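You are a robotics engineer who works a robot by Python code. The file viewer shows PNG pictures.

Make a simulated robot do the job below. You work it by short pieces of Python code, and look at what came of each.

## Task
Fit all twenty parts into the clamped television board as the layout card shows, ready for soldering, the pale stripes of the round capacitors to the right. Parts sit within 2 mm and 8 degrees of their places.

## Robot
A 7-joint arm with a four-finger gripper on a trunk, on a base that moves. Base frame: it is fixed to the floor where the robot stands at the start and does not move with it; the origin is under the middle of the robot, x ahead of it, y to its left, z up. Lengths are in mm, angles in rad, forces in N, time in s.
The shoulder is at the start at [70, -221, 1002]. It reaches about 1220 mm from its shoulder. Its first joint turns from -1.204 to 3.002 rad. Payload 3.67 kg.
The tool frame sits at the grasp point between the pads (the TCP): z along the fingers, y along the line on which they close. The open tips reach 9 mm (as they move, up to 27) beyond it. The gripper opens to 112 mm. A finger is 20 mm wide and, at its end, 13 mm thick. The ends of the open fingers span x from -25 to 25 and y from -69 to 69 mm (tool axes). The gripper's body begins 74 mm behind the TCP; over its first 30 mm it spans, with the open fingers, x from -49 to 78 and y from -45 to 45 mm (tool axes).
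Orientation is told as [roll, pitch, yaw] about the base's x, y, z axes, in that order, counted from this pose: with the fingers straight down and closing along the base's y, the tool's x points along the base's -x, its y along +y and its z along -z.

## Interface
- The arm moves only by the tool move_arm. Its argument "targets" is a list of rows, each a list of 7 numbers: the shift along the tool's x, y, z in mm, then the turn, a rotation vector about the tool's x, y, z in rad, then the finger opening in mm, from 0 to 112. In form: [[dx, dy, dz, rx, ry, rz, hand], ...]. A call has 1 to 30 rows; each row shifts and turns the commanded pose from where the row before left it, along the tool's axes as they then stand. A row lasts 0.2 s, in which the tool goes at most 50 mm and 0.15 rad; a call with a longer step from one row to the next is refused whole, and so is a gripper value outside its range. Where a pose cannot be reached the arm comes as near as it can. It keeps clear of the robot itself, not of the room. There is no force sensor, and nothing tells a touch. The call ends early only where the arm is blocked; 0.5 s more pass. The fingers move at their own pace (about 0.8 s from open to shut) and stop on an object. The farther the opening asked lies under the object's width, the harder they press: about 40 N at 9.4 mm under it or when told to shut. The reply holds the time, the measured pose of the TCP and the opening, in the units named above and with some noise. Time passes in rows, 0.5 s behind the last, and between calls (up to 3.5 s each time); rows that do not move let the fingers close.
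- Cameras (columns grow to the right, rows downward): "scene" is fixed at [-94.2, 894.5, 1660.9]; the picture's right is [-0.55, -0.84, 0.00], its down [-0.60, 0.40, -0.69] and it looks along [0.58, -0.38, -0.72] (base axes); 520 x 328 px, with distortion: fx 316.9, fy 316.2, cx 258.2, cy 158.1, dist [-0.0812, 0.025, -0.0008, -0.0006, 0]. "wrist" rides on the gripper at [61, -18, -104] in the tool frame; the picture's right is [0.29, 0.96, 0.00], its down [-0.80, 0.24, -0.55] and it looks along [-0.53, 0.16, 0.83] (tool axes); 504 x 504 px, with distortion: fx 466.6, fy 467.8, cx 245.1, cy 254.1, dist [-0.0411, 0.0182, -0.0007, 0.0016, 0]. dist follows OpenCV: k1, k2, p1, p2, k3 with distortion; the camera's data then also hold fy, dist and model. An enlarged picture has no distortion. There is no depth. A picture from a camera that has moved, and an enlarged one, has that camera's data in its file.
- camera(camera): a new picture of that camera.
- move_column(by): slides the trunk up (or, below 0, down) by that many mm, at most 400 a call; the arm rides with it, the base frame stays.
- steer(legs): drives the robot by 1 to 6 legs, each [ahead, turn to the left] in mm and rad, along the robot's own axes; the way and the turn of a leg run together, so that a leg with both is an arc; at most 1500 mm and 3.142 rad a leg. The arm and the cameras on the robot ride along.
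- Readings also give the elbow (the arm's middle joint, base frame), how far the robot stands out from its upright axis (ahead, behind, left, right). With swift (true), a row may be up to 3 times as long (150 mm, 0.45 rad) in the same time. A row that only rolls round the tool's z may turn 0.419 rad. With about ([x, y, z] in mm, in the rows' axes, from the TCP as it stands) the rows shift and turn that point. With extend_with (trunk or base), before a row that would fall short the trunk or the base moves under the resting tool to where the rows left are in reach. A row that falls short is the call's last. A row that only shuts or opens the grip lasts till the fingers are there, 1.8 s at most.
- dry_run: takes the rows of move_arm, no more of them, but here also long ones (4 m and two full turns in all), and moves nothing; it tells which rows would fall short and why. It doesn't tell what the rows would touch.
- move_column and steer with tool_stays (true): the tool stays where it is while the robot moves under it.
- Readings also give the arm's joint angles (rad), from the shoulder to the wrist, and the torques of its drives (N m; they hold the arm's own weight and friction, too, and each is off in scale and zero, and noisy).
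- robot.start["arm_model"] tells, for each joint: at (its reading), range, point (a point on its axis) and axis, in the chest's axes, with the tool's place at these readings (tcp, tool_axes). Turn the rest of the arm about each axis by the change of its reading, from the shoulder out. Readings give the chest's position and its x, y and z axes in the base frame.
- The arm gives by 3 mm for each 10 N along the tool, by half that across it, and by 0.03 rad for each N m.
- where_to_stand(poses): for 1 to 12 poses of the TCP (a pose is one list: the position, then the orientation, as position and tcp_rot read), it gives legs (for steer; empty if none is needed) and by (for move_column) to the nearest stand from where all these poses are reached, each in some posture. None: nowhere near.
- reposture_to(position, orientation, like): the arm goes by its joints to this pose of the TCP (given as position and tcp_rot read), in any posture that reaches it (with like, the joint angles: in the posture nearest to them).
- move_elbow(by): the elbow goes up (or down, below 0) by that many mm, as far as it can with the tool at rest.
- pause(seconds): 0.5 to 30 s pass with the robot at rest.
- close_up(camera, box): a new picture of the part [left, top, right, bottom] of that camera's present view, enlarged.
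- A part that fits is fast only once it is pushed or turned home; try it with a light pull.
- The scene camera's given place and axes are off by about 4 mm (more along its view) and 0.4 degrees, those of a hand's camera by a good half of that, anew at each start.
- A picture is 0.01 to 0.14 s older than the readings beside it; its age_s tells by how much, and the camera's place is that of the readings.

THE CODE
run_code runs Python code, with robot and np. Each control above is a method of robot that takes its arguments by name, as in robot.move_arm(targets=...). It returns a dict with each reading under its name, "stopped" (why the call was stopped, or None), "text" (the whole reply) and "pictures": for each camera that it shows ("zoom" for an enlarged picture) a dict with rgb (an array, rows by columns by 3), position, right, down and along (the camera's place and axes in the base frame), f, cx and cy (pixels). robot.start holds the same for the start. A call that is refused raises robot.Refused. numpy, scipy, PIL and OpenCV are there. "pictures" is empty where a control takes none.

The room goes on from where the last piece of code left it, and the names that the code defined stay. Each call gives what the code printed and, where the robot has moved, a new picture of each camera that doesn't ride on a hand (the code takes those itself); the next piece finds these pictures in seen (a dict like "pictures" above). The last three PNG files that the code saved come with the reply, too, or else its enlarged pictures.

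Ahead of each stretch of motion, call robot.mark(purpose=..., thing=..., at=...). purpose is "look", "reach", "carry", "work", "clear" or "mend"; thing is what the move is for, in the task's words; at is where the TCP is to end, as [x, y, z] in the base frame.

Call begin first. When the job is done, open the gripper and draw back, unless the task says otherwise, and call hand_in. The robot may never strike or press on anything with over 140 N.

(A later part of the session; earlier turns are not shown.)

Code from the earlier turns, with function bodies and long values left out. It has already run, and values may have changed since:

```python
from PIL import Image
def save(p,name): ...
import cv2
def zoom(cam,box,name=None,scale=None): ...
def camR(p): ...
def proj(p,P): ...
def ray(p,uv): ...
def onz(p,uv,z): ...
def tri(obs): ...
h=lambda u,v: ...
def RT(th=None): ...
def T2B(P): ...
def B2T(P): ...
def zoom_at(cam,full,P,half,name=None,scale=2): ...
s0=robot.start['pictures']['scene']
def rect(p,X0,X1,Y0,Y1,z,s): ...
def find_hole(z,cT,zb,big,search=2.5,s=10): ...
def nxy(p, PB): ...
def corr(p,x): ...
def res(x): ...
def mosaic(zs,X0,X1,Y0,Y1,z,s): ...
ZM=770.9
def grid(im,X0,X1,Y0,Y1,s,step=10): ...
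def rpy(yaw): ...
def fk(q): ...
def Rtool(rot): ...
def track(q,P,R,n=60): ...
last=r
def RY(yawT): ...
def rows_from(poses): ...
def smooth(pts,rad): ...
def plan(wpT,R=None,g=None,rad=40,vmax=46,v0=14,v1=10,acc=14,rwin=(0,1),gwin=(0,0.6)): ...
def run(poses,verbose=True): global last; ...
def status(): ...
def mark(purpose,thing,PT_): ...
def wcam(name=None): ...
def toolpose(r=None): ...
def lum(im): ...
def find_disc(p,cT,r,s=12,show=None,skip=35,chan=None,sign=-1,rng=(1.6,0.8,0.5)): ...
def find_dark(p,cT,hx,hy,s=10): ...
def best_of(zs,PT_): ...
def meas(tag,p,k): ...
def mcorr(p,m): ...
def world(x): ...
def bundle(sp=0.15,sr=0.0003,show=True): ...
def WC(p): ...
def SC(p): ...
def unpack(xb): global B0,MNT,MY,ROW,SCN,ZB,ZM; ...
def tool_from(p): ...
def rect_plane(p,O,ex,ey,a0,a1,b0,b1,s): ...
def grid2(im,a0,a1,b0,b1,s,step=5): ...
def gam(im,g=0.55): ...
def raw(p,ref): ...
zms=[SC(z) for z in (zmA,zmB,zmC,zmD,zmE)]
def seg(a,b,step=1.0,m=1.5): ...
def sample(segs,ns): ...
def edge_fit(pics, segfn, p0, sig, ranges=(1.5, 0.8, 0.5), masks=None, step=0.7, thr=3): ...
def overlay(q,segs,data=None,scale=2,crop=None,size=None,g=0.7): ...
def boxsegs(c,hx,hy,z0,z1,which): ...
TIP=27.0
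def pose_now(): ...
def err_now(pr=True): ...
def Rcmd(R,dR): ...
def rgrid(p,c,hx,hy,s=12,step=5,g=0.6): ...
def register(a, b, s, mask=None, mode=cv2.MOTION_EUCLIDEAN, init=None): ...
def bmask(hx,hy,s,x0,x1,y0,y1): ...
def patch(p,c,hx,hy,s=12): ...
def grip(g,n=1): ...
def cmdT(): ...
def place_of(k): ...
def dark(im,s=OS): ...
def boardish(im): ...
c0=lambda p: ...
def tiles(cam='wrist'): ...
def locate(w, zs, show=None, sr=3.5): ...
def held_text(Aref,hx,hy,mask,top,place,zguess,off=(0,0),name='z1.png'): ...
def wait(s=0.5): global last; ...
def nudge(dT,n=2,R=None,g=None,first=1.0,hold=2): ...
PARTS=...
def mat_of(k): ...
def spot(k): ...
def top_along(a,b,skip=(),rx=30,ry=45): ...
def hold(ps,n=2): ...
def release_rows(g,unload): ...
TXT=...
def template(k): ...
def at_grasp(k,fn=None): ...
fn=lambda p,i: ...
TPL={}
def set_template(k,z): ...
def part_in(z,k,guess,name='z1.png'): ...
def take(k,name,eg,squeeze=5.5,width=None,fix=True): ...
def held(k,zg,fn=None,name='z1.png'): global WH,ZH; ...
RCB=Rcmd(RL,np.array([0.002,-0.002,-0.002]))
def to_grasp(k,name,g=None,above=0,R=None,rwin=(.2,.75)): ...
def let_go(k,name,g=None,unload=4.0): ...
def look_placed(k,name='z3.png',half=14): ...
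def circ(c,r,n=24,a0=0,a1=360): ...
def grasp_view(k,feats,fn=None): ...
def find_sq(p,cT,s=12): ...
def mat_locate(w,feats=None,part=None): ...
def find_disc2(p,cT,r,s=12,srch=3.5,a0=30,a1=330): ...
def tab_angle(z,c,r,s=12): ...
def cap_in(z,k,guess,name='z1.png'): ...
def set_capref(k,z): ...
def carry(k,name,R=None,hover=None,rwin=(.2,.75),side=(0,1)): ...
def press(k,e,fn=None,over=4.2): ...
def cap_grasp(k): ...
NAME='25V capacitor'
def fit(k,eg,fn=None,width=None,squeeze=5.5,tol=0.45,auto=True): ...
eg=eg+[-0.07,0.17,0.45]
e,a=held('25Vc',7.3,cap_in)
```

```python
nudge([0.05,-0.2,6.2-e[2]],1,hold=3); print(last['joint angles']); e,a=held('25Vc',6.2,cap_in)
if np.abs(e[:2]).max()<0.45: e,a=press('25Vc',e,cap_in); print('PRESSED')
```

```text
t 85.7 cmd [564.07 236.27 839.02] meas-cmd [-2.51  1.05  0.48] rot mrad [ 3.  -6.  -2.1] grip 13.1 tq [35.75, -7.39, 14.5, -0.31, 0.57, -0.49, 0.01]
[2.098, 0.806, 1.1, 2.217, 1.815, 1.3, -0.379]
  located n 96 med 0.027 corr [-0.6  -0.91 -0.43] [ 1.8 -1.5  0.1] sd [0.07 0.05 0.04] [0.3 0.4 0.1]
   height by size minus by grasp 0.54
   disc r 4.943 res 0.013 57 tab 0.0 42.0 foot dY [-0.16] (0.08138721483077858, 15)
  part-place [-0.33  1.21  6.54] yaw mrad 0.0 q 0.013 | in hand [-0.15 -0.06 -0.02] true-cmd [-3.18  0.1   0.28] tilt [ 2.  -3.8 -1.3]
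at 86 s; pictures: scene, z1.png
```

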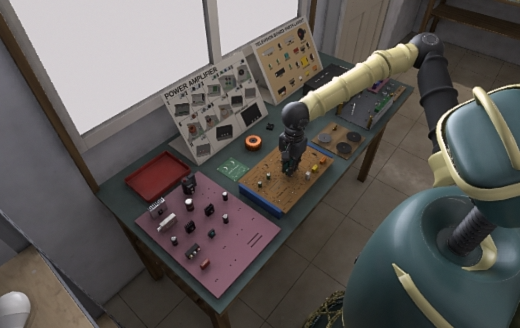

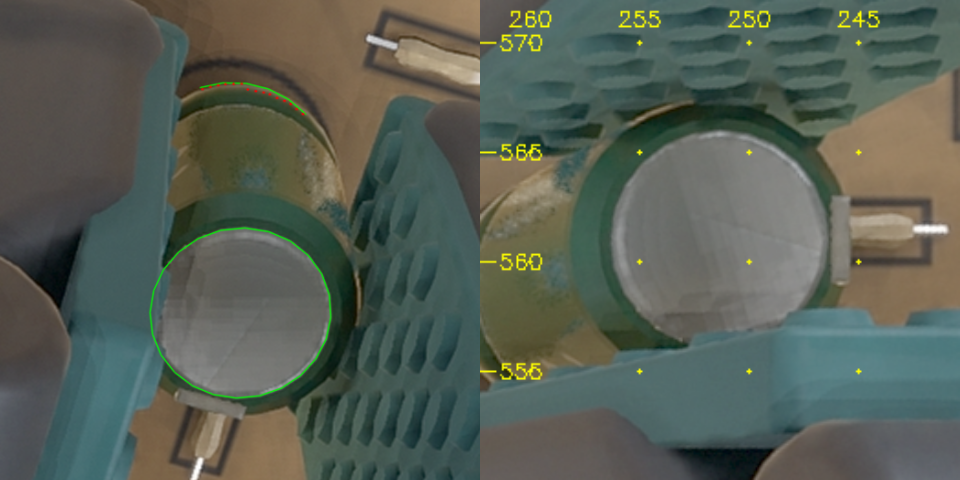

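```python
EB=np.array([-2.7,-1.05,0.1]); ERRS=[]
def align(k,e,fn=None,tol=0.5,zt=6.1,nmax=4):
    for it in range(nmax):
        if np.abs(e[:2]).max()<tol and e[2]<zt+1.0: return e,True
        w,xx=WH; err=B2T(tool_from(w)[0]+xx[:3])-cmdT(); d=np.r_[-e[:2],min(zt-e[2],0.6)]; f=1-np.exp(-np.linalg.norm(d)/2.5)
        d+=f*(err-EB); assert np.abs(d).max()<4.5
        nudge(d,1,hold=3); e,a=held(k,zt,fn); ERRS.append((k,d,err,B2T(tool_from(WH[0])[0]+WH[1][:3])-cmdT()))
    return e,np.abs(e[:2]).max()<tol
e,ok=align('25Vc',e,cap_in)
if ok: e,a=press('25Vc',e,cap_in); print('PRESSED')
```

```text
t 86.6 cmd [564.2  235.53 838.66] meas-cmd [-0.65  0.77  1.24] rot mrad [ 5.  -3.  -2.1] grip 13.1 tq [36.04, -6.2, 14.55, -1.45, 0.07, -0.64, 0.05]
  located n 94 med 0.026 corr [-0.71 -0.39  0.93] [ 2.1 -1.5  1.7] sd [0.07 0.05 0.04] [0.3 0.4 0.1]
   height by size minus by grasp 0.42
   disc r 4.943 res 0.011 58 tab 0.0 42.0 foot dY [-0.16] (0.08577575439565427, 15)
  part-place [-0.25  0.62  5.7 ] yaw mrad 0.0 q 0.011 | in hand [-0.2  -0.13 -0.05] true-cmd [-3.29  0.18 -0.23] tilt [ 2.2 -1.9 -0.3]
t 87.5 cmd [564.3  235.24 838.97] meas-cmd [-0.8   0.87  0.93] rot mrad [ 5.  -3.  -2.1] grip 13.1 tq [36.6, -7.03, 14.52, -1.14, 0.01, -0.57, 0.13]
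  located n 93 med 0.026 corr [-0.74 -0.38  0.89] [ 2.1 -1.6  1.8] sd [0.07 0.05 0.04] [0.3 0.4 0.1]
   height by size minus by grasp 0.42
   disc r 4.946 res 0.013 57 tab -0.3 42.0 foot dY [-0.14] (0.07284810376272748, 15)
  part-place [-0.25  0.43  5.65] yaw mrad -4.4 q 0.013 | in hand [-0.21 -0.15 -0.07] true-cmd [-3.39  0.26 -0.6 ] tilt [ 2.4 -1.8 -0.3]
t 89.0 cmd [564.3  235.24 829.12] meas-cmd [-1.21  0.57  4.38] rot mrad [ 7.  -4.  -3.1] grip 13.1 tq [32.35, -7.11, 11.64, -0.42, 0.07, -0.71, 0.0]
  located n 88 med 0.026 corr [ 0.72 -0.89 -1.13] [ 2.  -1.   1.9] sd [0.07 0.05 0.04] [0.4 0.4 0.2]
   height by size minus by grasp -0.01
   disc r 4.939 res 0.012 57 tab 0.0 41.0 foot dY [0.03] (0.08520937630294696, 15)
  part-place [-0.24 -0.58 -0.36] yaw mrad 0.0 q 0.012 | in hand [-0.17 -0.23 -0.22] true-cmd [-3.34 -0.84  3.08] tilt [ 5.4 -2.7 -0.6]
PRESSED
at 89 s; pictures: scene, z1.png
```

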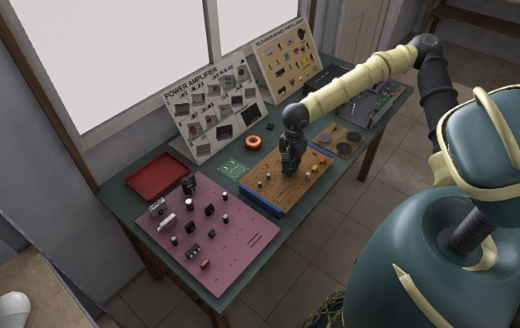

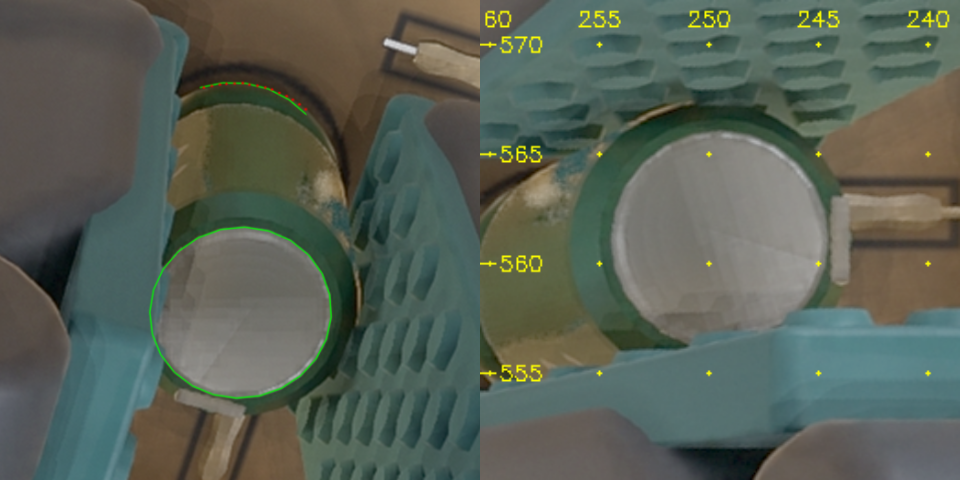

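```python
HOVER=7.0; EB=np.array([-2.75,-0.9,0.0]); EM=np.array([-1.9,-0.3,-0.2])
def carry(k,name,R=None,hover=None,rwin=(.2,.75)):
    p=PARTS[k]; hover=HOVER if hover is None else hover; D=place_of(p['k'])+p['off']+[-0.2,-0.15,hover]-EB; c=cmdT()
    z=top_along(c,D,skip=(k,),rx=p['w']/2+22,ry=45)+6+14+p['off'][2]; z=max(z,D[2]+20)
    mark('carry',name,place_of(p['k'])+p['off'])
    run(hold(plan([[c[0],c[1],z],[D[0],D[1],z],D],RCB if R is None else R,rad=[16,12],v0=7,v1=3,acc=12,rwin=rwin),3))
def fit(k,eg,fn=None,width=None,squeeze=5.5,tol=0.5,auto=True):
    take(k,NAME,eg,width=width,squeeze=squeeze); carry(k,NAME); e,a=held(k,HOVER,fn)
    w,xx=WH; ih=B2T(tool_from(w)[0]+xx[:3])-place_of(PARTS[k]['k'])-e-PARTS[k]['off']
    if auto and np.abs(ih).max()<1.3 and abs(a)<0.05 and 4.8<e[2]<10:
        e,ok=align(k,e,fn,tol)
        if ok: e,a=press(k,e,fn); print('PRESSED')
    return e,a
let_go('25Vc',NAME); NAME='1600V capacitor'; G=to_grasp('1600V',NAME); eg,zg=grasp_view('1600V',[]); wcam('w.png'); look_placed('25Vc')
```

```text
t 93.7 cmd [550.51 670.29 804.49] meas-cmd [-1.17 -0.77  0.61] rot mrad [-1.  -0.  -2.1] grip 20.8 tq [42.55, 8.89, 16.11, -2.43, 0.19, -0.73, 0.11]
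  mat corr ['25Vb', '25Vb', '25Vc', '25Vc', '1600V'] [-1.26 -0.5   0.21] [-0.62  3.18  1.23] true-cmd [-1.91 -0.12 -1.06] res [-0.02  0.03 -0.02 -0.04 -0.03  0.03 -0.04  0.1   0.93 -0.3 ]
  part after corr [-1.01  0.39  1.78]
  tool-goal [-0.01  0.18 -0.86]
at 94 s; pictures: scene, z1.png, w.png, z3.png
```

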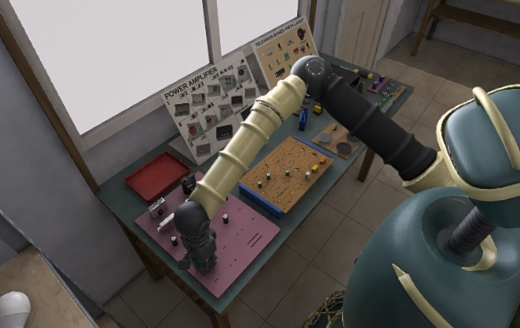

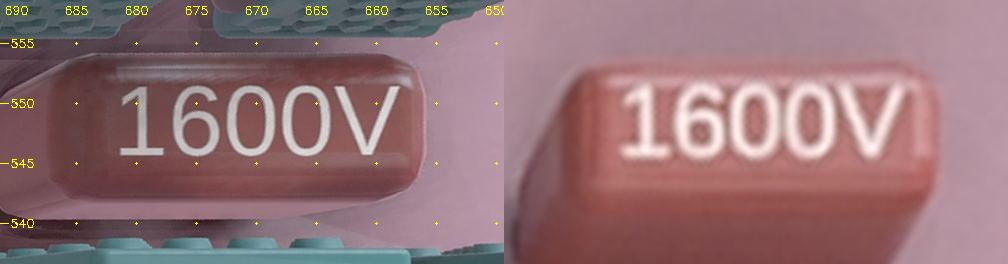

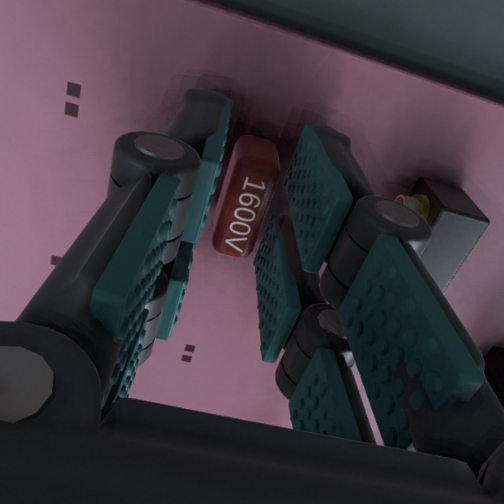

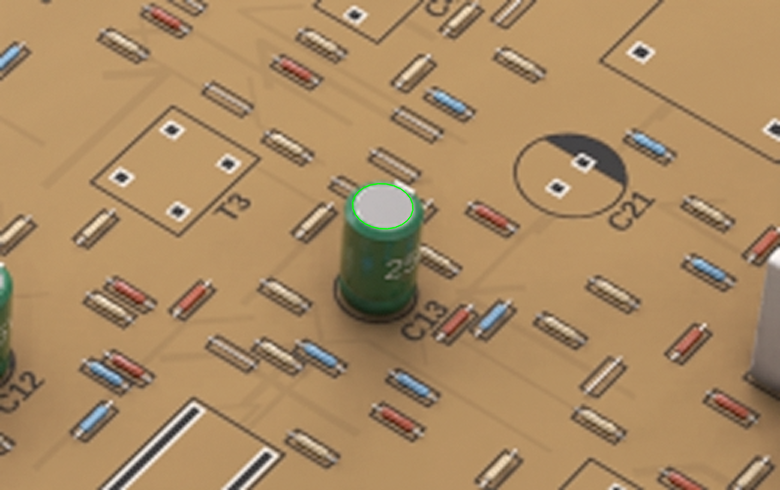

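```python
k='1600V'; w=wcam(); xx=mat_locate(w); z=corr(WC(zoom_at('wrist',w,T2B(mat_of(k)+[0,0,22]),95)),xx); hx,hy,mb=TXT[k]
for hh in (21,22,22.5,23,24):
    c=mat_of(k)+[0,0,hh]; print(hh,register(patch(best_of(zms,c),c,hx,hy),cv2.GaussianBlur(patch(z,c,hx,hy),(0,0),3),12,bmask(hx,hy,12,*mb)))
c=mat_of(k)+[0,0,22.7]; Image.fromarray(np.hstack([rgrid(z,c,hx,hy),rgrid(best_of(zms,c),c,hx,hy)])).save('z1.png'); print(c)
```

```text
mat corr ['25Vb', '25Vb', '25Vc', '25Vc'] [-1.64 -0.72  0.22] [0.26 0.67 1.27] true-cmd [-2.3  -0.34 -1.05] res [ 0.02  0.02  0.02 -0.05 -0.01 -0.03 -0.02  0.05]
21 (array([-0.84, -0.66]), np.float64(0.0025494160353224504), np.float64(0.0152169468423188), 0.9564505219459534)
22 (array([-0.55, -0.38]), np.float64(0.0008570143847368282), np.float64(0.007646232703940126), 0.9394844770431519)
22.5 (array([-0.4 , -0.24]), np.float64(0.0012131701472931707), np.float64(0.003925782639577682), 0.9354769587516785)
23 (array([-0.27, -0.1 ]), np.float64(0.0012620312716533507), np.float64(8.174721057594671e-05), 0.9306813478469849)
24 (array([-0.01,  0.19]), np.float64(0.00022791569512514226), np.float64(-0.007524507309495598), 0.9164896011352539)
[548.61 669.99 793.99]
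at 94 s; pictures: z1.png
```

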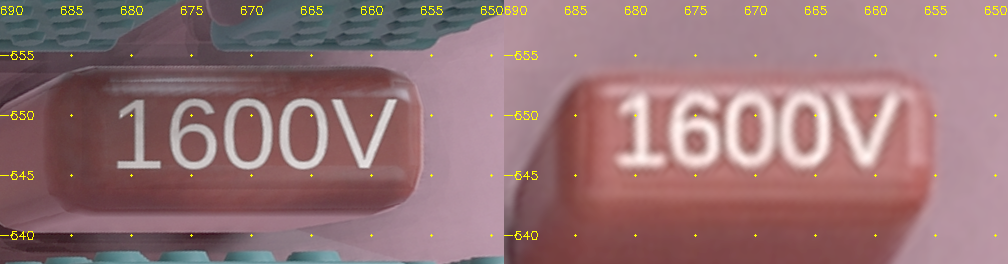

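```python
PARTS[k]['h']=23.1; del TPL[k]
z=corr(z,np.r_[T2B([0.12,0.04,0]),0,0,0]); set_template(k,z)
eg=B2T(tool_from(w)[0]+xx[:3])+[0.12,0.04,0]-(mat_of(k)+[0,0,PARTS[k]['tip']+TIP]); print(eg)
e,a=fit(k,eg,None,12)
```

```text
[-0.28 -0.   -0.85]
t 94.3 cmd [550.51 670.29 804.49] meas-cmd [-0.91 -0.95  0.61] rot mrad [-1.  -0.  -2.1] grip 13.4 tq [41.9, 8.06, 15.42, -2.58, 0.17, -0.73, 0.11]
t 98.4 cmd [603.92 188.85 838.81] meas-cmd [-1.85 -0.57  1.09] rot mrad [ 3.  -5.  -3.1] grip 13.4 tq [36.12, -8.48, 15.82, 0.47, 0.62, -0.54, 0.1]
  located n 75 med 0.019 corr [-1.29  0.23 -1.06] [ 2.3 -0.9  0.6] sd [0.1  0.06 0.04] [0.4 0.7 0.2]
  part-place [-0.2  -1.1   6.18] yaw mrad -2.7 q 0.957 | in hand [-0.23 -0.21  0.23] true-cmd [-2.97 -2.05 -0.59] tilt [ 1.8 -3.6  0.1]
t 99.3 cmd [604.03 189.54 838.52] meas-cmd [-1.16 -0.65  1.58] rot mrad [ 3.  -4.  -3.1] grip 13.4 tq [36.9, -7.51, 15.26, 0.05, 0.51, -0.65, 0.13]
  located n 74 med 0.019 corr [-0.09  0.09  0.43] [ 0.8 -1.7 -0. ] sd [0.1  0.06 0.04] [0.4 0.7 0.2]
  part-place [-0.18  0.27  5.79] yaw mrad -2.0 q 0.957 | in hand [-0.26 -0.06  0.1 ] true-cmd [-3.1  -1.22 -0.82] tilt [ 1.8 -3.2  0.2]
t 100.8 cmd [604.03 189.54 828.53] meas-cmd [-1.84 -1.18  3.67] rot mrad [ 3.  -4.  -3.1] grip 13.4 tq [31.66, -8.17, 10.84, 0.69, 0.22, -0.59, -0.01]
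  located n 61 med 0.018 corr [-0.54 -0.22 -0.82] [ 1.4 -1.  -0. ] sd [0.12 0.07 0.05] [0.5 0.8 0.2]
  part-place [-0.11 -0.01 -0.24] yaw mrad -2.6 q 0.957 | in hand [-0.18 -0.1   0.18] true-cmd [-2.95 -1.54  3.23] tilt [ 2.1 -2.2  0.1]
PRESSED
at 101 s; pictures: scene, z1.png
```

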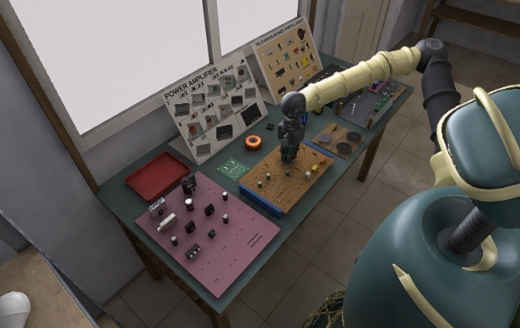

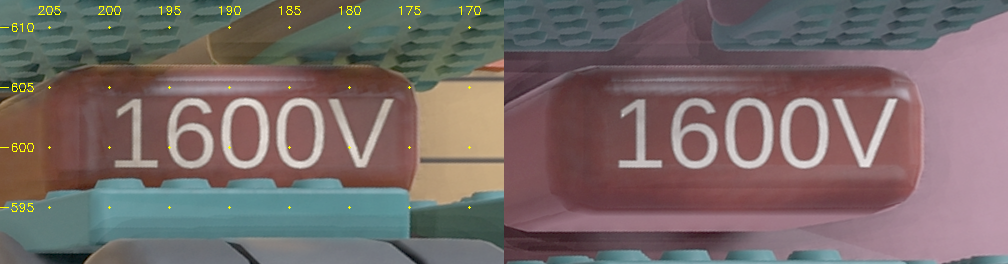

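```python
c=mat_of('driver'); zd=SC(zoom_at('scene',s0,T2B(c+[0,0,10]),10))
sg=boxsegs(c,3.4,11.1,ZM+4,ZM+24.1,'tf tb tl tr vfl vfr')+boxsegs(c,9,10.5,ZM,ZM+4,'tf tl bf bl')
c=mat_of('flyback'); zf=SC(zoom_at('scene',s0,T2B(c+[0,0,30]),24))
Image.fromarray(np.vstack([overlay(zd,sg,None,2,g=0.5),overlay(zf,circ(c,18)+circ(c+[0,0,55],18),None,2,g=0.5)])).save('z1.png')
```

```text
at 101 s; pictures: z1.png
```

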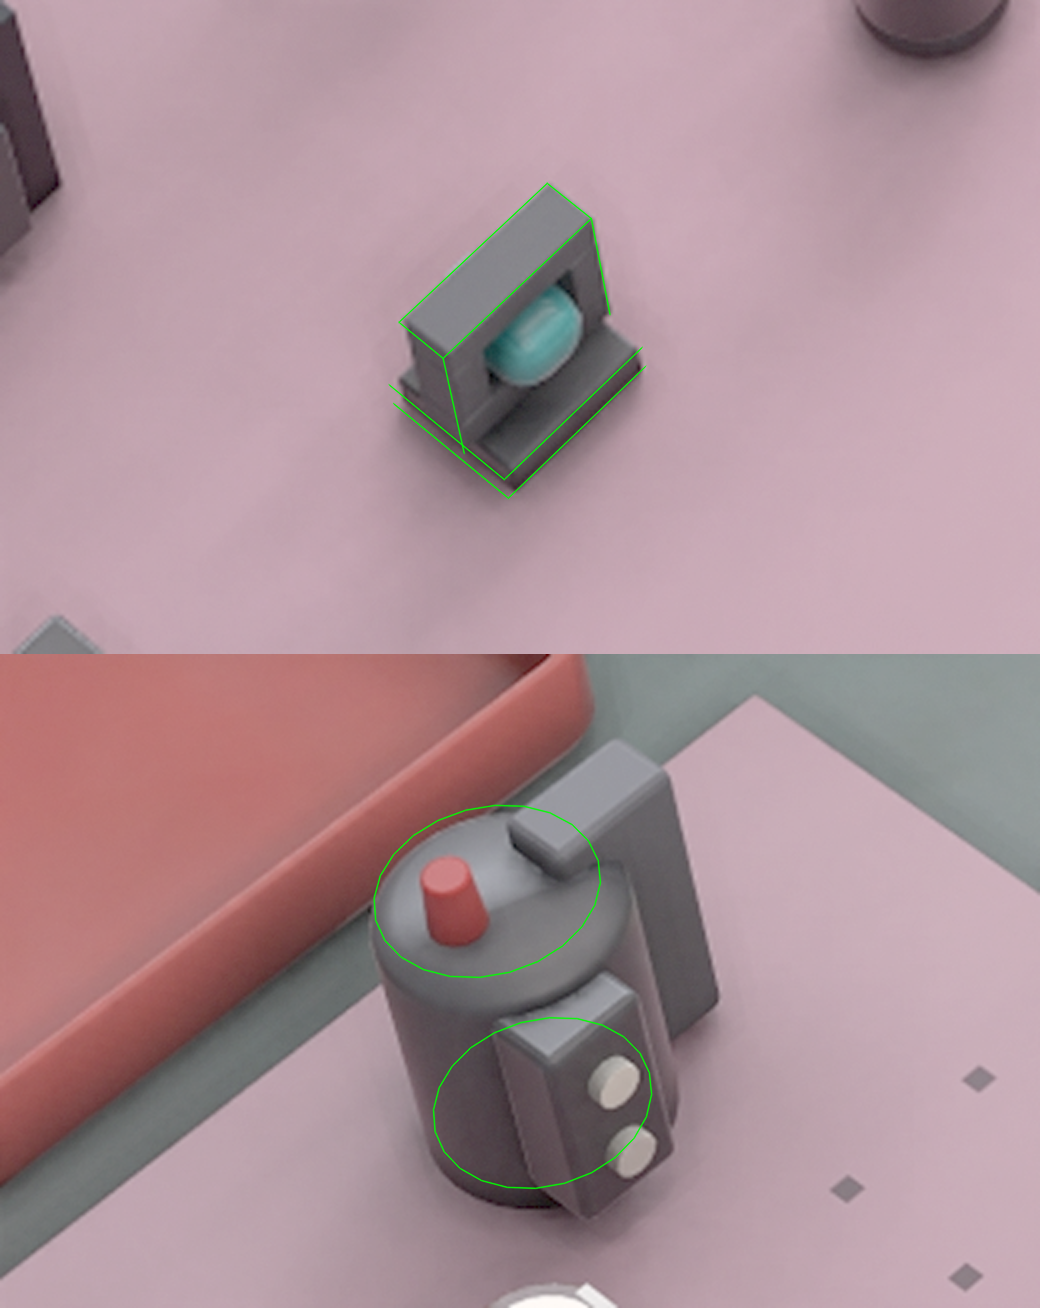

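```python
def xf(segs,c,yaw):
    R=RT(yaw); return [(R@np.array(a,float)+c,R@np.array(b,float)+c) for a,b in segs]
def not_teal(z):
    im=cv2.GaussianBlur(np.asarray(z['rgb']).astype(np.float32),(0,0),1.5); t=(im[...,2]>1.3*im[...,0])&(im[...,1]>1.3*im[...,0])&(im[...,1]>12)
    return t
def mask_fn(z,occl=True):
    t=cv2.dilate(not_teal(z).astype(np.uint8),np.ones((3,3),np.uint8))>0; t=cv2.erode(t.astype(np.uint8),np.ones((13,13),np.uint8))>0
    def f(P,uv):
        i=np.clip(uv[:,1].round().astype(int),0,t.shape[0]-1); j=np.clip(uv[:,0].round().astype(int),0,t.shape[1]-1); return ~t[i,j]
    return f
MODEL={}
def box_in(z,k,guess,name='z1.png',wide=True):
    p=PARTS[k]; sg=MODEL[k]; g=np.array(guess,float); cam=B2T(z['position']); sz=2.0
    if 'dist' in p: g[2]=cam[2]-p['dist']-p['h']; sz=0.3
    fn=lambda x,i:xf(sg,g+x[:3],x[3]+p.get('yaw0',0))
    # coarse search on edge strength
    im=cv2.GaussianBlur(gam(np.asarray(z['rgb']),0.6).astype(np.float32),(0,0),1.5); gx=cv2.Sobel(im,cv2.CV_32F,1,0); gy=cv2.Sobel(im,cv2.CV_32F,0,1)
    P,T=sample(fn(np.zeros(4),0),[max(3,int(np.linalg.norm(np.subtract(b,a)))) for a,b in sg]); uv=proj(z,T2B(P)); d=proj(z,T2B(P+.2*T))-uv; d/=np.linalg.norm(d,axis=1)[:,None]
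    best=(-1,0,0)
    for dx in np.arange(-3,3.01,.25):
        for dy in np.arange(-3.5,3.51,.25):
            u=proj(z,T2B(P+[dx,dy,0])).round().astype(int); i=u[:,1].clip(0,503); j=u[:,0].clip(0,503)
            s=np.sqrt(np.minimum(np.linalg.norm(-d[:,1:2]*gx[i,j]+d[:,0:1]*gy[i,j],axis=1),40)).mean()
            if s>best[0]: best=(s,dx,dy)
    x,dat,e=edge_fit([z],fn,[best[1],best[2],0,0],[2,2,sz,.03],ranges=(0.7,0.45,0.35),masks=[mask_fn(z)],step=0.5,thr=1.2)
    if name: Image.fromarray(overlay(z,fn(x,0),dat[0],2,70,800,g=0.5)).save(name)
    print('   box dz',round(x[2],2),'fit',np.round(e,3)); return g+x[:3],x[3],e[0]
PARTS['driver'].update(dy=15.4,tip=6.5,w=17)
MODEL['driver']=boxsegs((0,0),3.4,11.1,4,24.1,'tf tb tl tr vbl')
let_go('1600V',NAME); NAME='driver'; G=to_grasp('driver',NAME,g=26); w=wcam('w.png'); look_placed('1600V')
k='driver'; xx=mat_locate(w); z=corr(WC(zoom_at('wrist',w,T2B(mat_of(k)+[0,0,16]),95)),xx); print(box_in(z,k,mat_of(k))[0]-mat_of(k))
```

```text
t 105.2 cmd [610.62 569.89 804.99] meas-cmd [-2.26 -1.74  0.71] rot mrad [ 1.   0.  -2.1] grip 26.3 tq [45.63, 5.25, 15.93, -1.57, 0.23, -0.71, 0.04]
  mat corr ['5W', '275V', '25Vb', '25Vb', '160Va'] [ 0.62 -0.6  -0.21] [ 0.71 -0.18  1.53] true-cmd [-3.22 -1.97 -0.95] res [ 0.04 -0.02 -0.01 -0.09 -0.02  0.09 -0.01 -0.03  0.01  0.04]
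   box dz -1.17 fit [  0.04 154.  ]
[ 0.42 -0.93 -1.17]
at 105 s; pictures: scene, w.png, z3.png, z1.png
```

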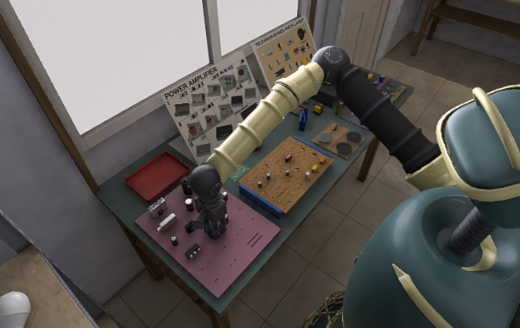

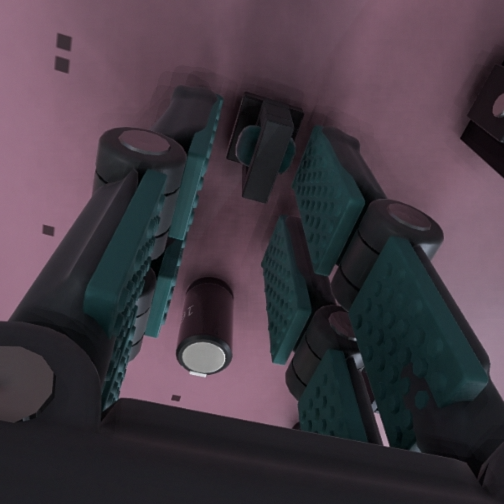

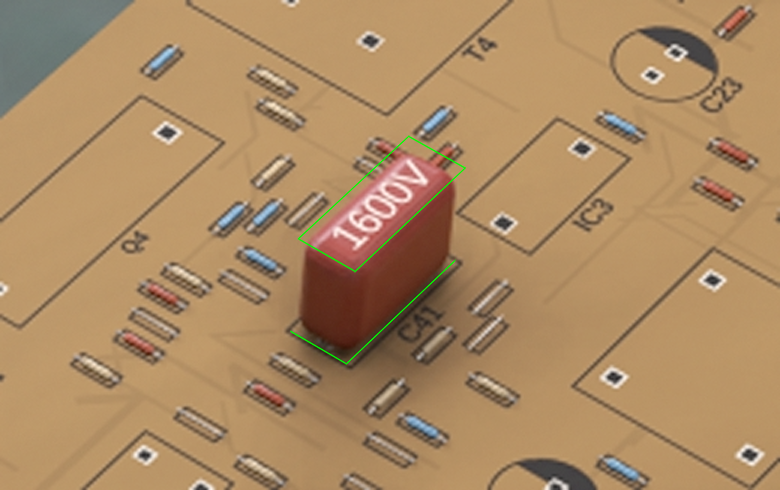

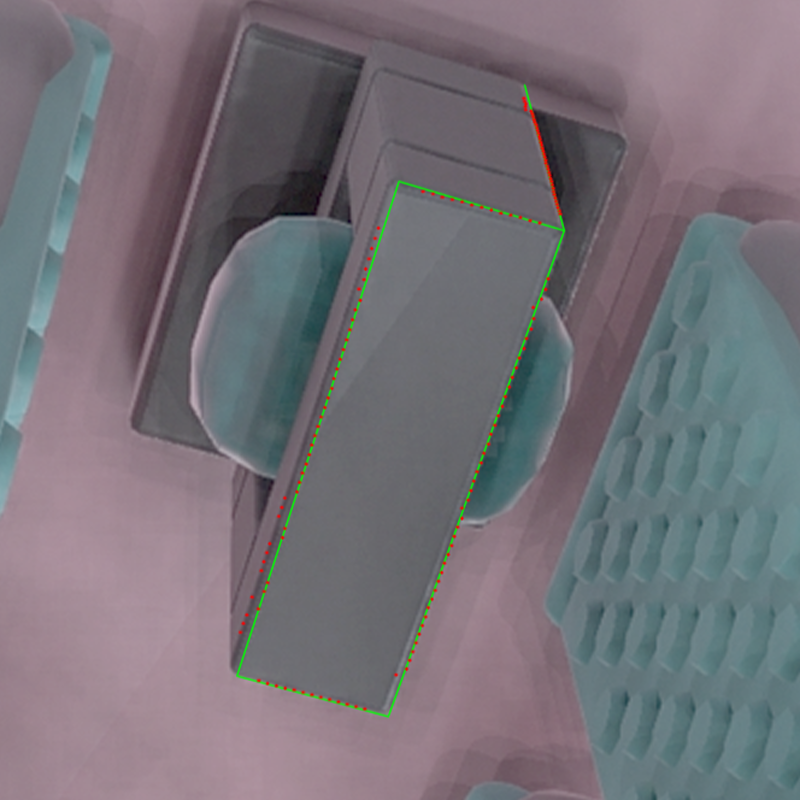

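```python
def calib_model(k,z,fnm,p0,sig,name='z1.png'):
    m=mat_of(k); p,d,e=edge_fit([z],lambda p,i:xf(fnm(p),m,0),p0,sig,ranges=(1.0,.6,.4),masks=[mask_fn(z)],step=.5,thr=1.2); print('  model',p,np.round(e,3))
    MODEL[k]=fnm(p); PARTS[k]['dist']=z['position'][2]-ZM-PARTS[k]['h']; PARTS[k].pop('bias',None)
    c,a,_=box_in(z,k,m,name); print('  self check',c-m,round(a*1e3,1))
def goal_err(k,w,xx):
    p=PARTS[k]; eg=B2T(tool_from(w)[0]+xx[:3])-(mat_of(k)+p.get('goff',np.array([0,-p['dy'],0]))+[0,0,p['tip']+TIP]); print('  tool-goal',eg); return eg
calib_model(k,z,lambda p:boxsegs((p[0],p[1]),p[2],p[3],4,24.1,'tb tl tr vbl')+boxsegs((0,0),p[4],p[5],0,3.5,'bl'),[0,0,3.5,11.1,8.5,10],[.5,.5,.5,.5,.01,1])
eg=goal_err(k,w,xx)
take(k,NAME,eg,width=17,squeeze=5)
w=wcam(); zoom_at('wrist',w,T2B(mat_of(k)+[0,0,16]),95,'z2.png',1.6); print()
```

```text
model [ 0.07 -0.5   3.57 10.92  8.5   9.45] [  0.02 146.  ]
   box dz -0.0 fit [  0.02 145.  ]
  self check [ 0.01  0.01 -0.  ] 3.5
  tool-goal [-1.32 -1.67 -0.75]
t 105.9 cmd [611.67 569.89 804.99] meas-cmd [-0.89 -1.32 -0.29] rot mrad [ 1.   0.  -2.1] grip 16.1 tq [45.2, 5.36, 16.32, -1.75, 0.16, -0.69, 0.06]
at 106 s; pictures: scene, z1.png, z2.png
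```

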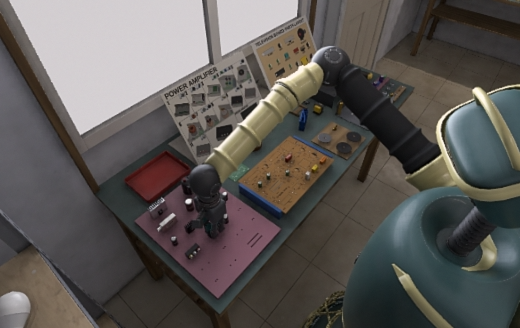

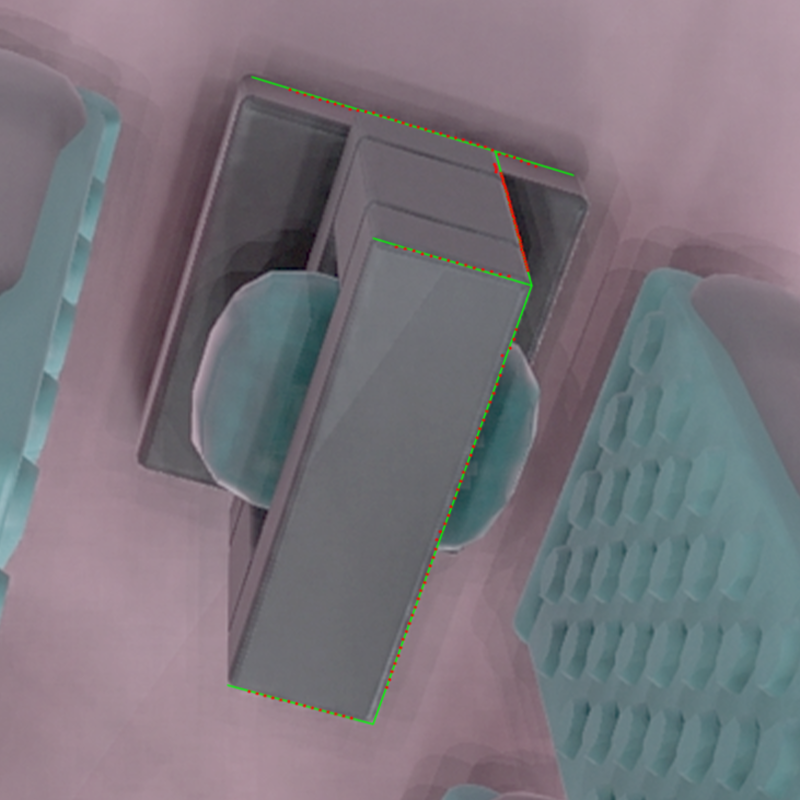

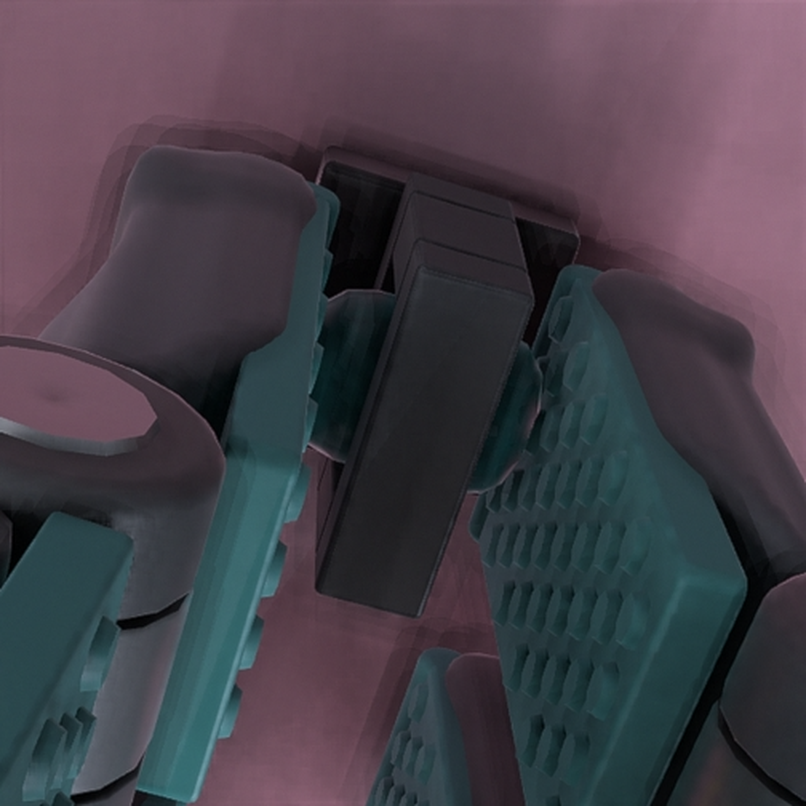

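```python
grip(8.5); carry(k,NAME); e,a=held(k,HOVER,box_in)
zs=SC(zoom_at('scene',s0,T2B(place_of('T3')+[0,0,15]),14)); c=place_of('T3')+e
Image.fromarray(overlay(zs,xf(MODEL[k],c,a),None,2,g=0.6)).save('z2.png')
```

```text
t 106.5 cmd [611.67 569.89 804.99] meas-cmd [-0.82 -1.45 -0.39] rot mrad [ 1.   0.  -2.1] grip 16.1 tq [44.59, 5.39, 15.95, -1.84, 0.1, -0.74, 0.07]
t 110.0 cmd [605.92 233.78 839.42] meas-cmd [-1.45 -1.01  1.18] rot mrad [ 3.  -2.  -2.1] grip 16.1 tq [38.61, -6.73, 15.73, -0.59, 0.18, -0.69, 0.11]
  located n 70 med 0.027 corr [-0.82 -1.5   0.56] [ 2.6 -0.5  0.3] sd [0.1  0.08 0.04] [0.5 0.6 0.2]
   box dz 0.56 fit [  0.07 145.  ]
  part-place [-0.3  -0.4   7.46] yaw mrad -7.3 q 0.072 | in hand [ 0.01  0.04 -0.44] true-cmd [-2.84 -1.11  0.02] tilt [ 3.4 -1.8 -0.8]
at 110 s; pictures: scene, z1.png, z2.png
```

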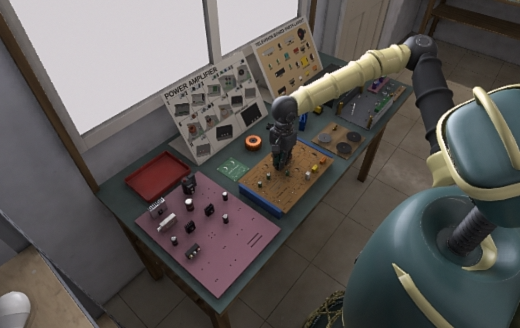

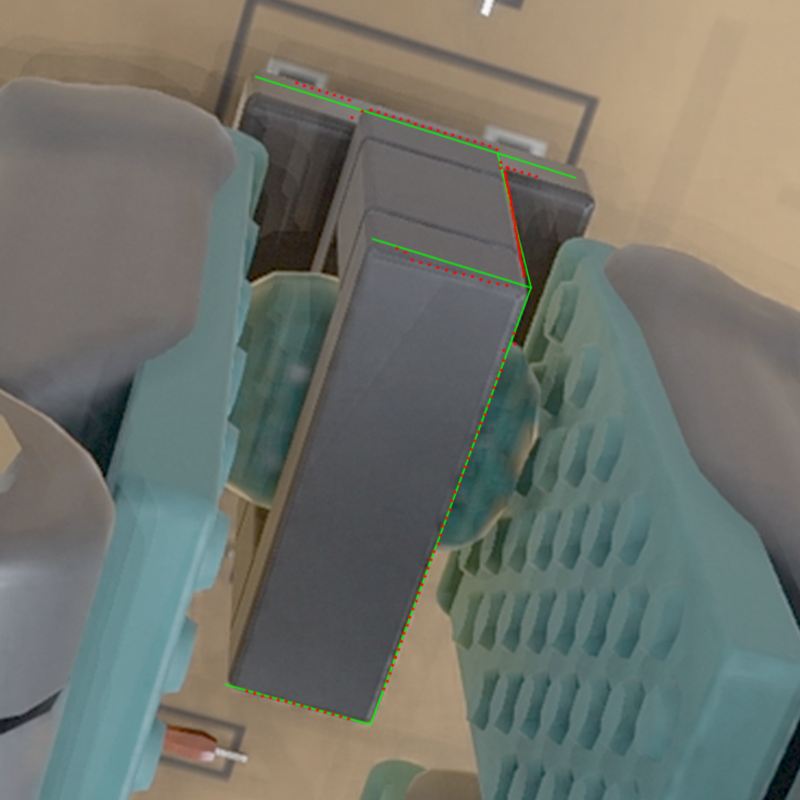

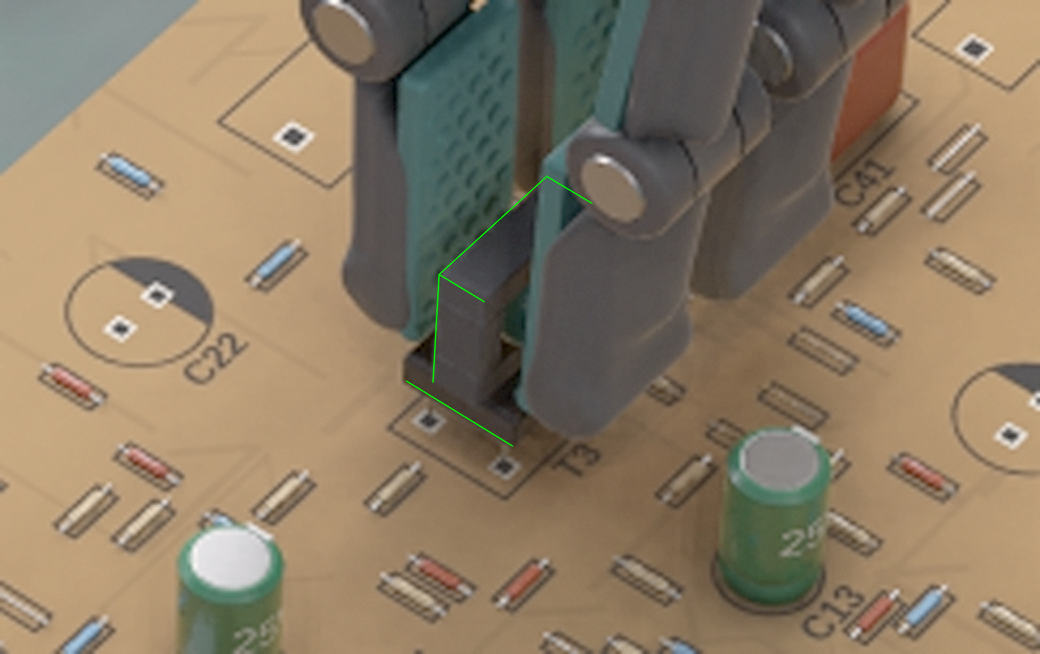

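```python
e,ok=align(k,e+[0,-0.2,0],box_in,tol=0.45)
if ok: e,a=press(k,e,box_in,over=4.8); print('PRESSED')
```

```text
t 110.9 cmd [606.18 234.29 838.07] meas-cmd [-2.1  -1.08 -0.47] rot mrad [ 5.  -2.  -2.1] grip 16.1 tq [37.45, -5.44, 15.2, -0.97, 0.09, -0.52, 0.01]
  located n 63 med 0.022 corr [-0.81 -0.5  -0.21] [ 1.3 -2.1  1.4] sd [0.11 0.07 0.04] [0.5 0.6 0.2]
   box dz -0.53 fit [  0.07 137.  ]
  part-place [-0.05 -1.06  4.79] yaw mrad -13.6 q 0.075 | in hand [-0.44  0.72  0.44] true-cmd [-3.31 -1.59 -0.42] tilt [ 5.  -1.5 -0.5]
t 111.8 cmd [606.02 235.08 838.51] meas-cmd [-2.1  -1.71 -0.91] rot mrad [ 3.  -3.  -5.1] grip 16.1 tq [37.89, -7.4, 15.48, 0.8, 0.76, -0.66, 0.03]
  located n 64 med 0.025 corr [ 0.29 -0.53  0.29] [ 1.7 -0.1  0.4] sd [0.11 0.07 0.04] [0.5 0.6 0.2]
   box dz 1.14 fit [  0.1 145. ]
  part-place [-0.5   0.03  6.27] yaw mrad 1.9 q 0.103 | in hand [ 0.13 -0.27 -0.97] true-cmd [-3.02 -2.28 -0.79] tilt [ 2.4 -4.  -1.3]
t 112.7 cmd [606.47 234.79 838.19] meas-cmd [-2.55 -1.42 -0.59] rot mrad [ 3.  -3.  -5.1] grip 16.1 tq [37.99, -7.28, 15.57, 0.71, 0.74, -0.71, 0.04]
  located n 63 med 0.024 corr [ 0.38 -0.56  0.29] [ 1.8 -0.1  0.4] sd [0.11 0.08 0.04] [0.5 0.6 0.2]
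   box dz -0.18 fit [  0.07 145.  ]
  part-place [-0.17 -0.85  4.95] yaw mrad -13.1 q 0.071 | in hand [-0.19  0.6   0.36] true-cmd [-3.46 -2.   -0.47] tilt [ 2.4 -4.  -1.2]
t 113.6 cmd [606.4  235.25 838.63] meas-cmd [-2.33 -1.73 -0.73] rot mrad [ 2.  -1.  -1.1] grip 16.1 tq [39.53, -7.51, 16.7, 0.05, 0.49, -1.36, 0.08]
  located n 65 med 0.023 corr [-0.86 -1.08 -0.12] [ 1.9 -1.9 -0.8] sd [0.1  0.07 0.04] [0.5 0.6 0.2]
   box dz 1.02 fit [  0.08 145.  ]
  part-place [-0.32 -0.06  6.25] yaw mrad -0.6 q 0.083 | in hand [ 0.    0.01 -0.72] true-cmd [-3.35 -2.28 -0.68] tilt [-1.2 -0.9 -0.5]
t 115.1 cmd [606.4  235.25 827.58] meas-cmd [-2.32 -2.05  5.82] rot mrad [ 3.  -1.  -1.1] grip 16.1 tq [32.28, -8.48, 11.76, 1.71, 0.7, -1.92, -0.01]
  located n 62 med 0.024 corr [-0.97 -0.03 -0.08] [ 0.9 -1.2  0.3] sd [0.11 0.07 0.04] [0.5 0.7 0.2]
   box dz 0.42 fit [  0.06 145.  ]
  part-place [-0.19 -0.35  0.18] yaw mrad -6.8 q 0.062 | in hand [-0.14  0.37 -0.27] true-cmd [-3.36 -2.2   4.74] tilt [ 0.9 -1.7 -1.1]
PRESSED
at 115 s; pictures: scene, z1.png
```

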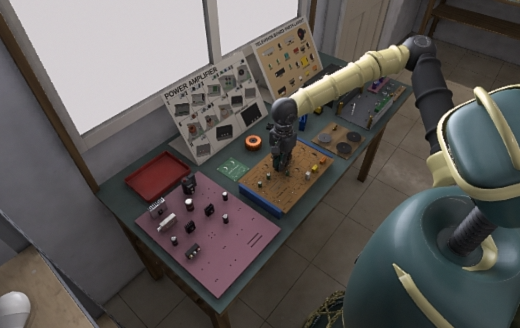

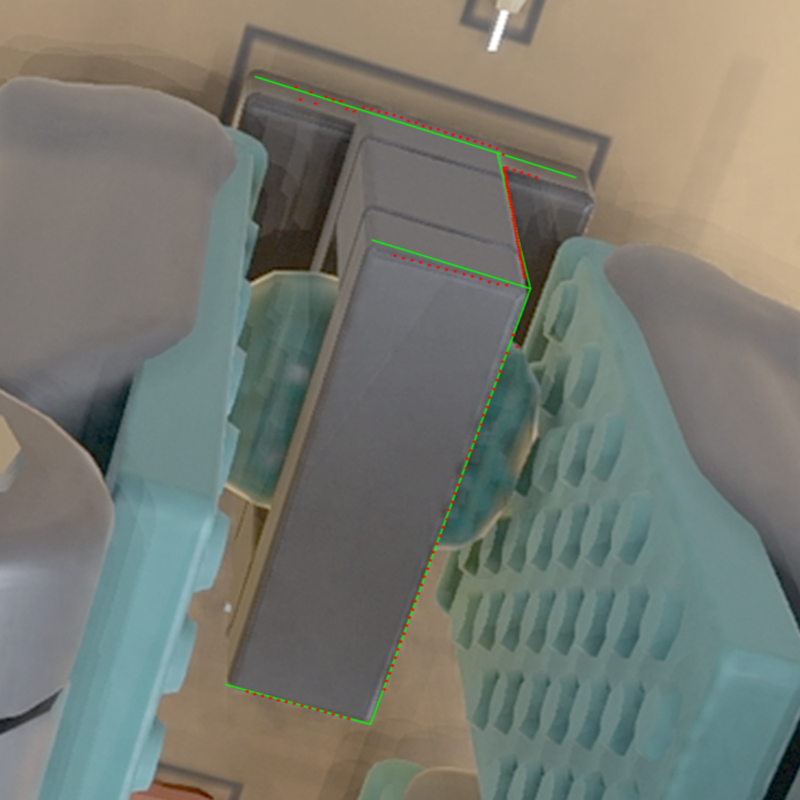

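```python
def cam_now():
    w=wcam(); xx=locate(w,tiles()); global WH; WH=(w,xx); return corr(WC(w),xx)
def align(k,e,fn=None,tol=0.5,zt=6.2,nmax=4):
    pl=place_of(PARTS[k]['k']); w,xx=WH; cam=corr(WC(w),xx); inh=camR(cam)@(T2B(pl+e)-cam['position'])
    for it in range(nmax):
        if np.abs(e[:2]).max()<tol and e[2]<zt+1.3: return e,True
        w,xx=WH; err=B2T(tool_from(w)[0]+xx[:3])-cmdT(); d=np.r_[-e[:2],min(zt-e[2],0.5)]; f=1-np.exp(-np.linalg.norm(d)/3.5)
        d+=f*(err-EB); assert np.abs(d).max()<4.5
        nudge(d,1,hold=3); cam=cam_now(); e=B2T(cam['position']+camR(cam).T@inh)-pl; print('  now',e)
        ERRS.append((k,d,err,B2T(tool_from(WH[0])[0]+WH[1][:3])-cmdT()))
    return e,np.abs(e[:2]).max()<tol
def box_in(z,k,guess,name='z1.png',sz=None):
    p=PARTS[k]; sg=MODEL[k]; g=np.array(guess,float); cam=B2T(z['position'])
    if 'dist' in p: g[2]=cam[2]-p['dist']-p['h']
    sz=(0.02 if 'dist' in p else 2.0) if sz is None else sz
    fn=lambda x,i:xf(sg,g+x[:3],x[3]+p.get('yaw0',0))
    im=cv2.GaussianBlur(gam(np.asarray(z['rgb']),0.6).astype(np.float32),(0,0),1.5); gx=cv2.Sobel(im,cv2.CV_32F,1,0); gy=cv2.Sobel(im,cv2.CV_32F,0,1)
    P,T=sample(fn(np.zeros(4),0),[max(3,int(np.linalg.norm(np.subtract(b,a)))) for a,b in sg]); uv=proj(z,T2B(P)); d=proj(z,T2B(P+.2*T))-uv; d/=np.linalg.norm(d,axis=1)[:,None]
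    best=(-1,0,0)
    for dx in np.arange(-3,3.01,.2):
        for dy in np.arange(-3.6,3.61,.2):
            u=proj(z,T2B(P+[dx,dy,0])).round().astype(int); i=u[:,1].clip(0,503); j=u[:,0].clip(0,503)
            s=np.sqrt(np.minimum(np.linalg.norm(-d[:,1:2]*gx[i,j]+d[:,0:1]*gy[i,j],axis=1),40)).mean()
            if s>best[0]: best=(s,dx,dy)
    x,dat,e=edge_fit([z],fn,[best[1],best[2],0,0],[2,2,sz,.03],ranges=(0.6,0.4,0.3),masks=[mask_fn(z)],step=0.5,thr=1.2)
    if name: Image.fromarray(overlay(z,fn(x,0),dat[0],2,70,800,g=0.5)).save(name)
    print('   box dz',round(x[2],2),'fit',np.round(e,3)); return g+x[:3],x[3],e[0]
EB=np.array([-2.95,-1.3,-0.2]); EM=np.array([-2.4,-0.6,-0.5])
for k in('160Va','160Vb','160Vc'): PARTS[k]['w']=17.6
let_go('driver',NAME,g=25,unload=4.8); NAME='160V capacitor'; G=to_grasp('160Va',NAME,g=27); eg=cap_grasp('160Va'); wcam('w.png'); look_placed('driver')
```

```text
t 118.9 cmd [611.12 505.19 813.79] meas-cmd [-2.13  0.43  0.91] rot mrad [ 1.   1.  -1.1] grip 27.2 tq [44.53, 3.39, 16.55, -1.63, 0.16, -0.78, 0.09]
   disc r 6.749 res 0.016 76 tab 0.0 41.0 foot dY [-0.65] (0.06792553564298563, 15)
  mat corr ['5W', '5W', '275V', '275V', '160Va'] [-0.23  0.19 -0.53] [ 2.4   0.96 -0.16] true-cmd [-2.53 -0.49  0.4 ] res [ 0.01 -0.07  0.   -0.04  0.   -0.03 -0.04  0.03  0.01  0.07]
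   disc r 6.75 res 0.017 76 tab 0.0 41.0 foot dY [-0.58] (0.0697770178714425, 15)
  part after corr [-0.18  0.44  0.97]
  tool-goal [-0.13  0.11  0.9 ]
  ref [-0.03  0.06  0.  ] 6.807876616601811 0.018324395333739456 76
   height by size minus by grasp 0.02
   disc r 6.809 res 0.018 76 tab 0.0 41.0 foot dY [-0.44] (0.05054223911239273, 15)
at 119 s; pictures: scene, z1.png, w.png, z3.png
```

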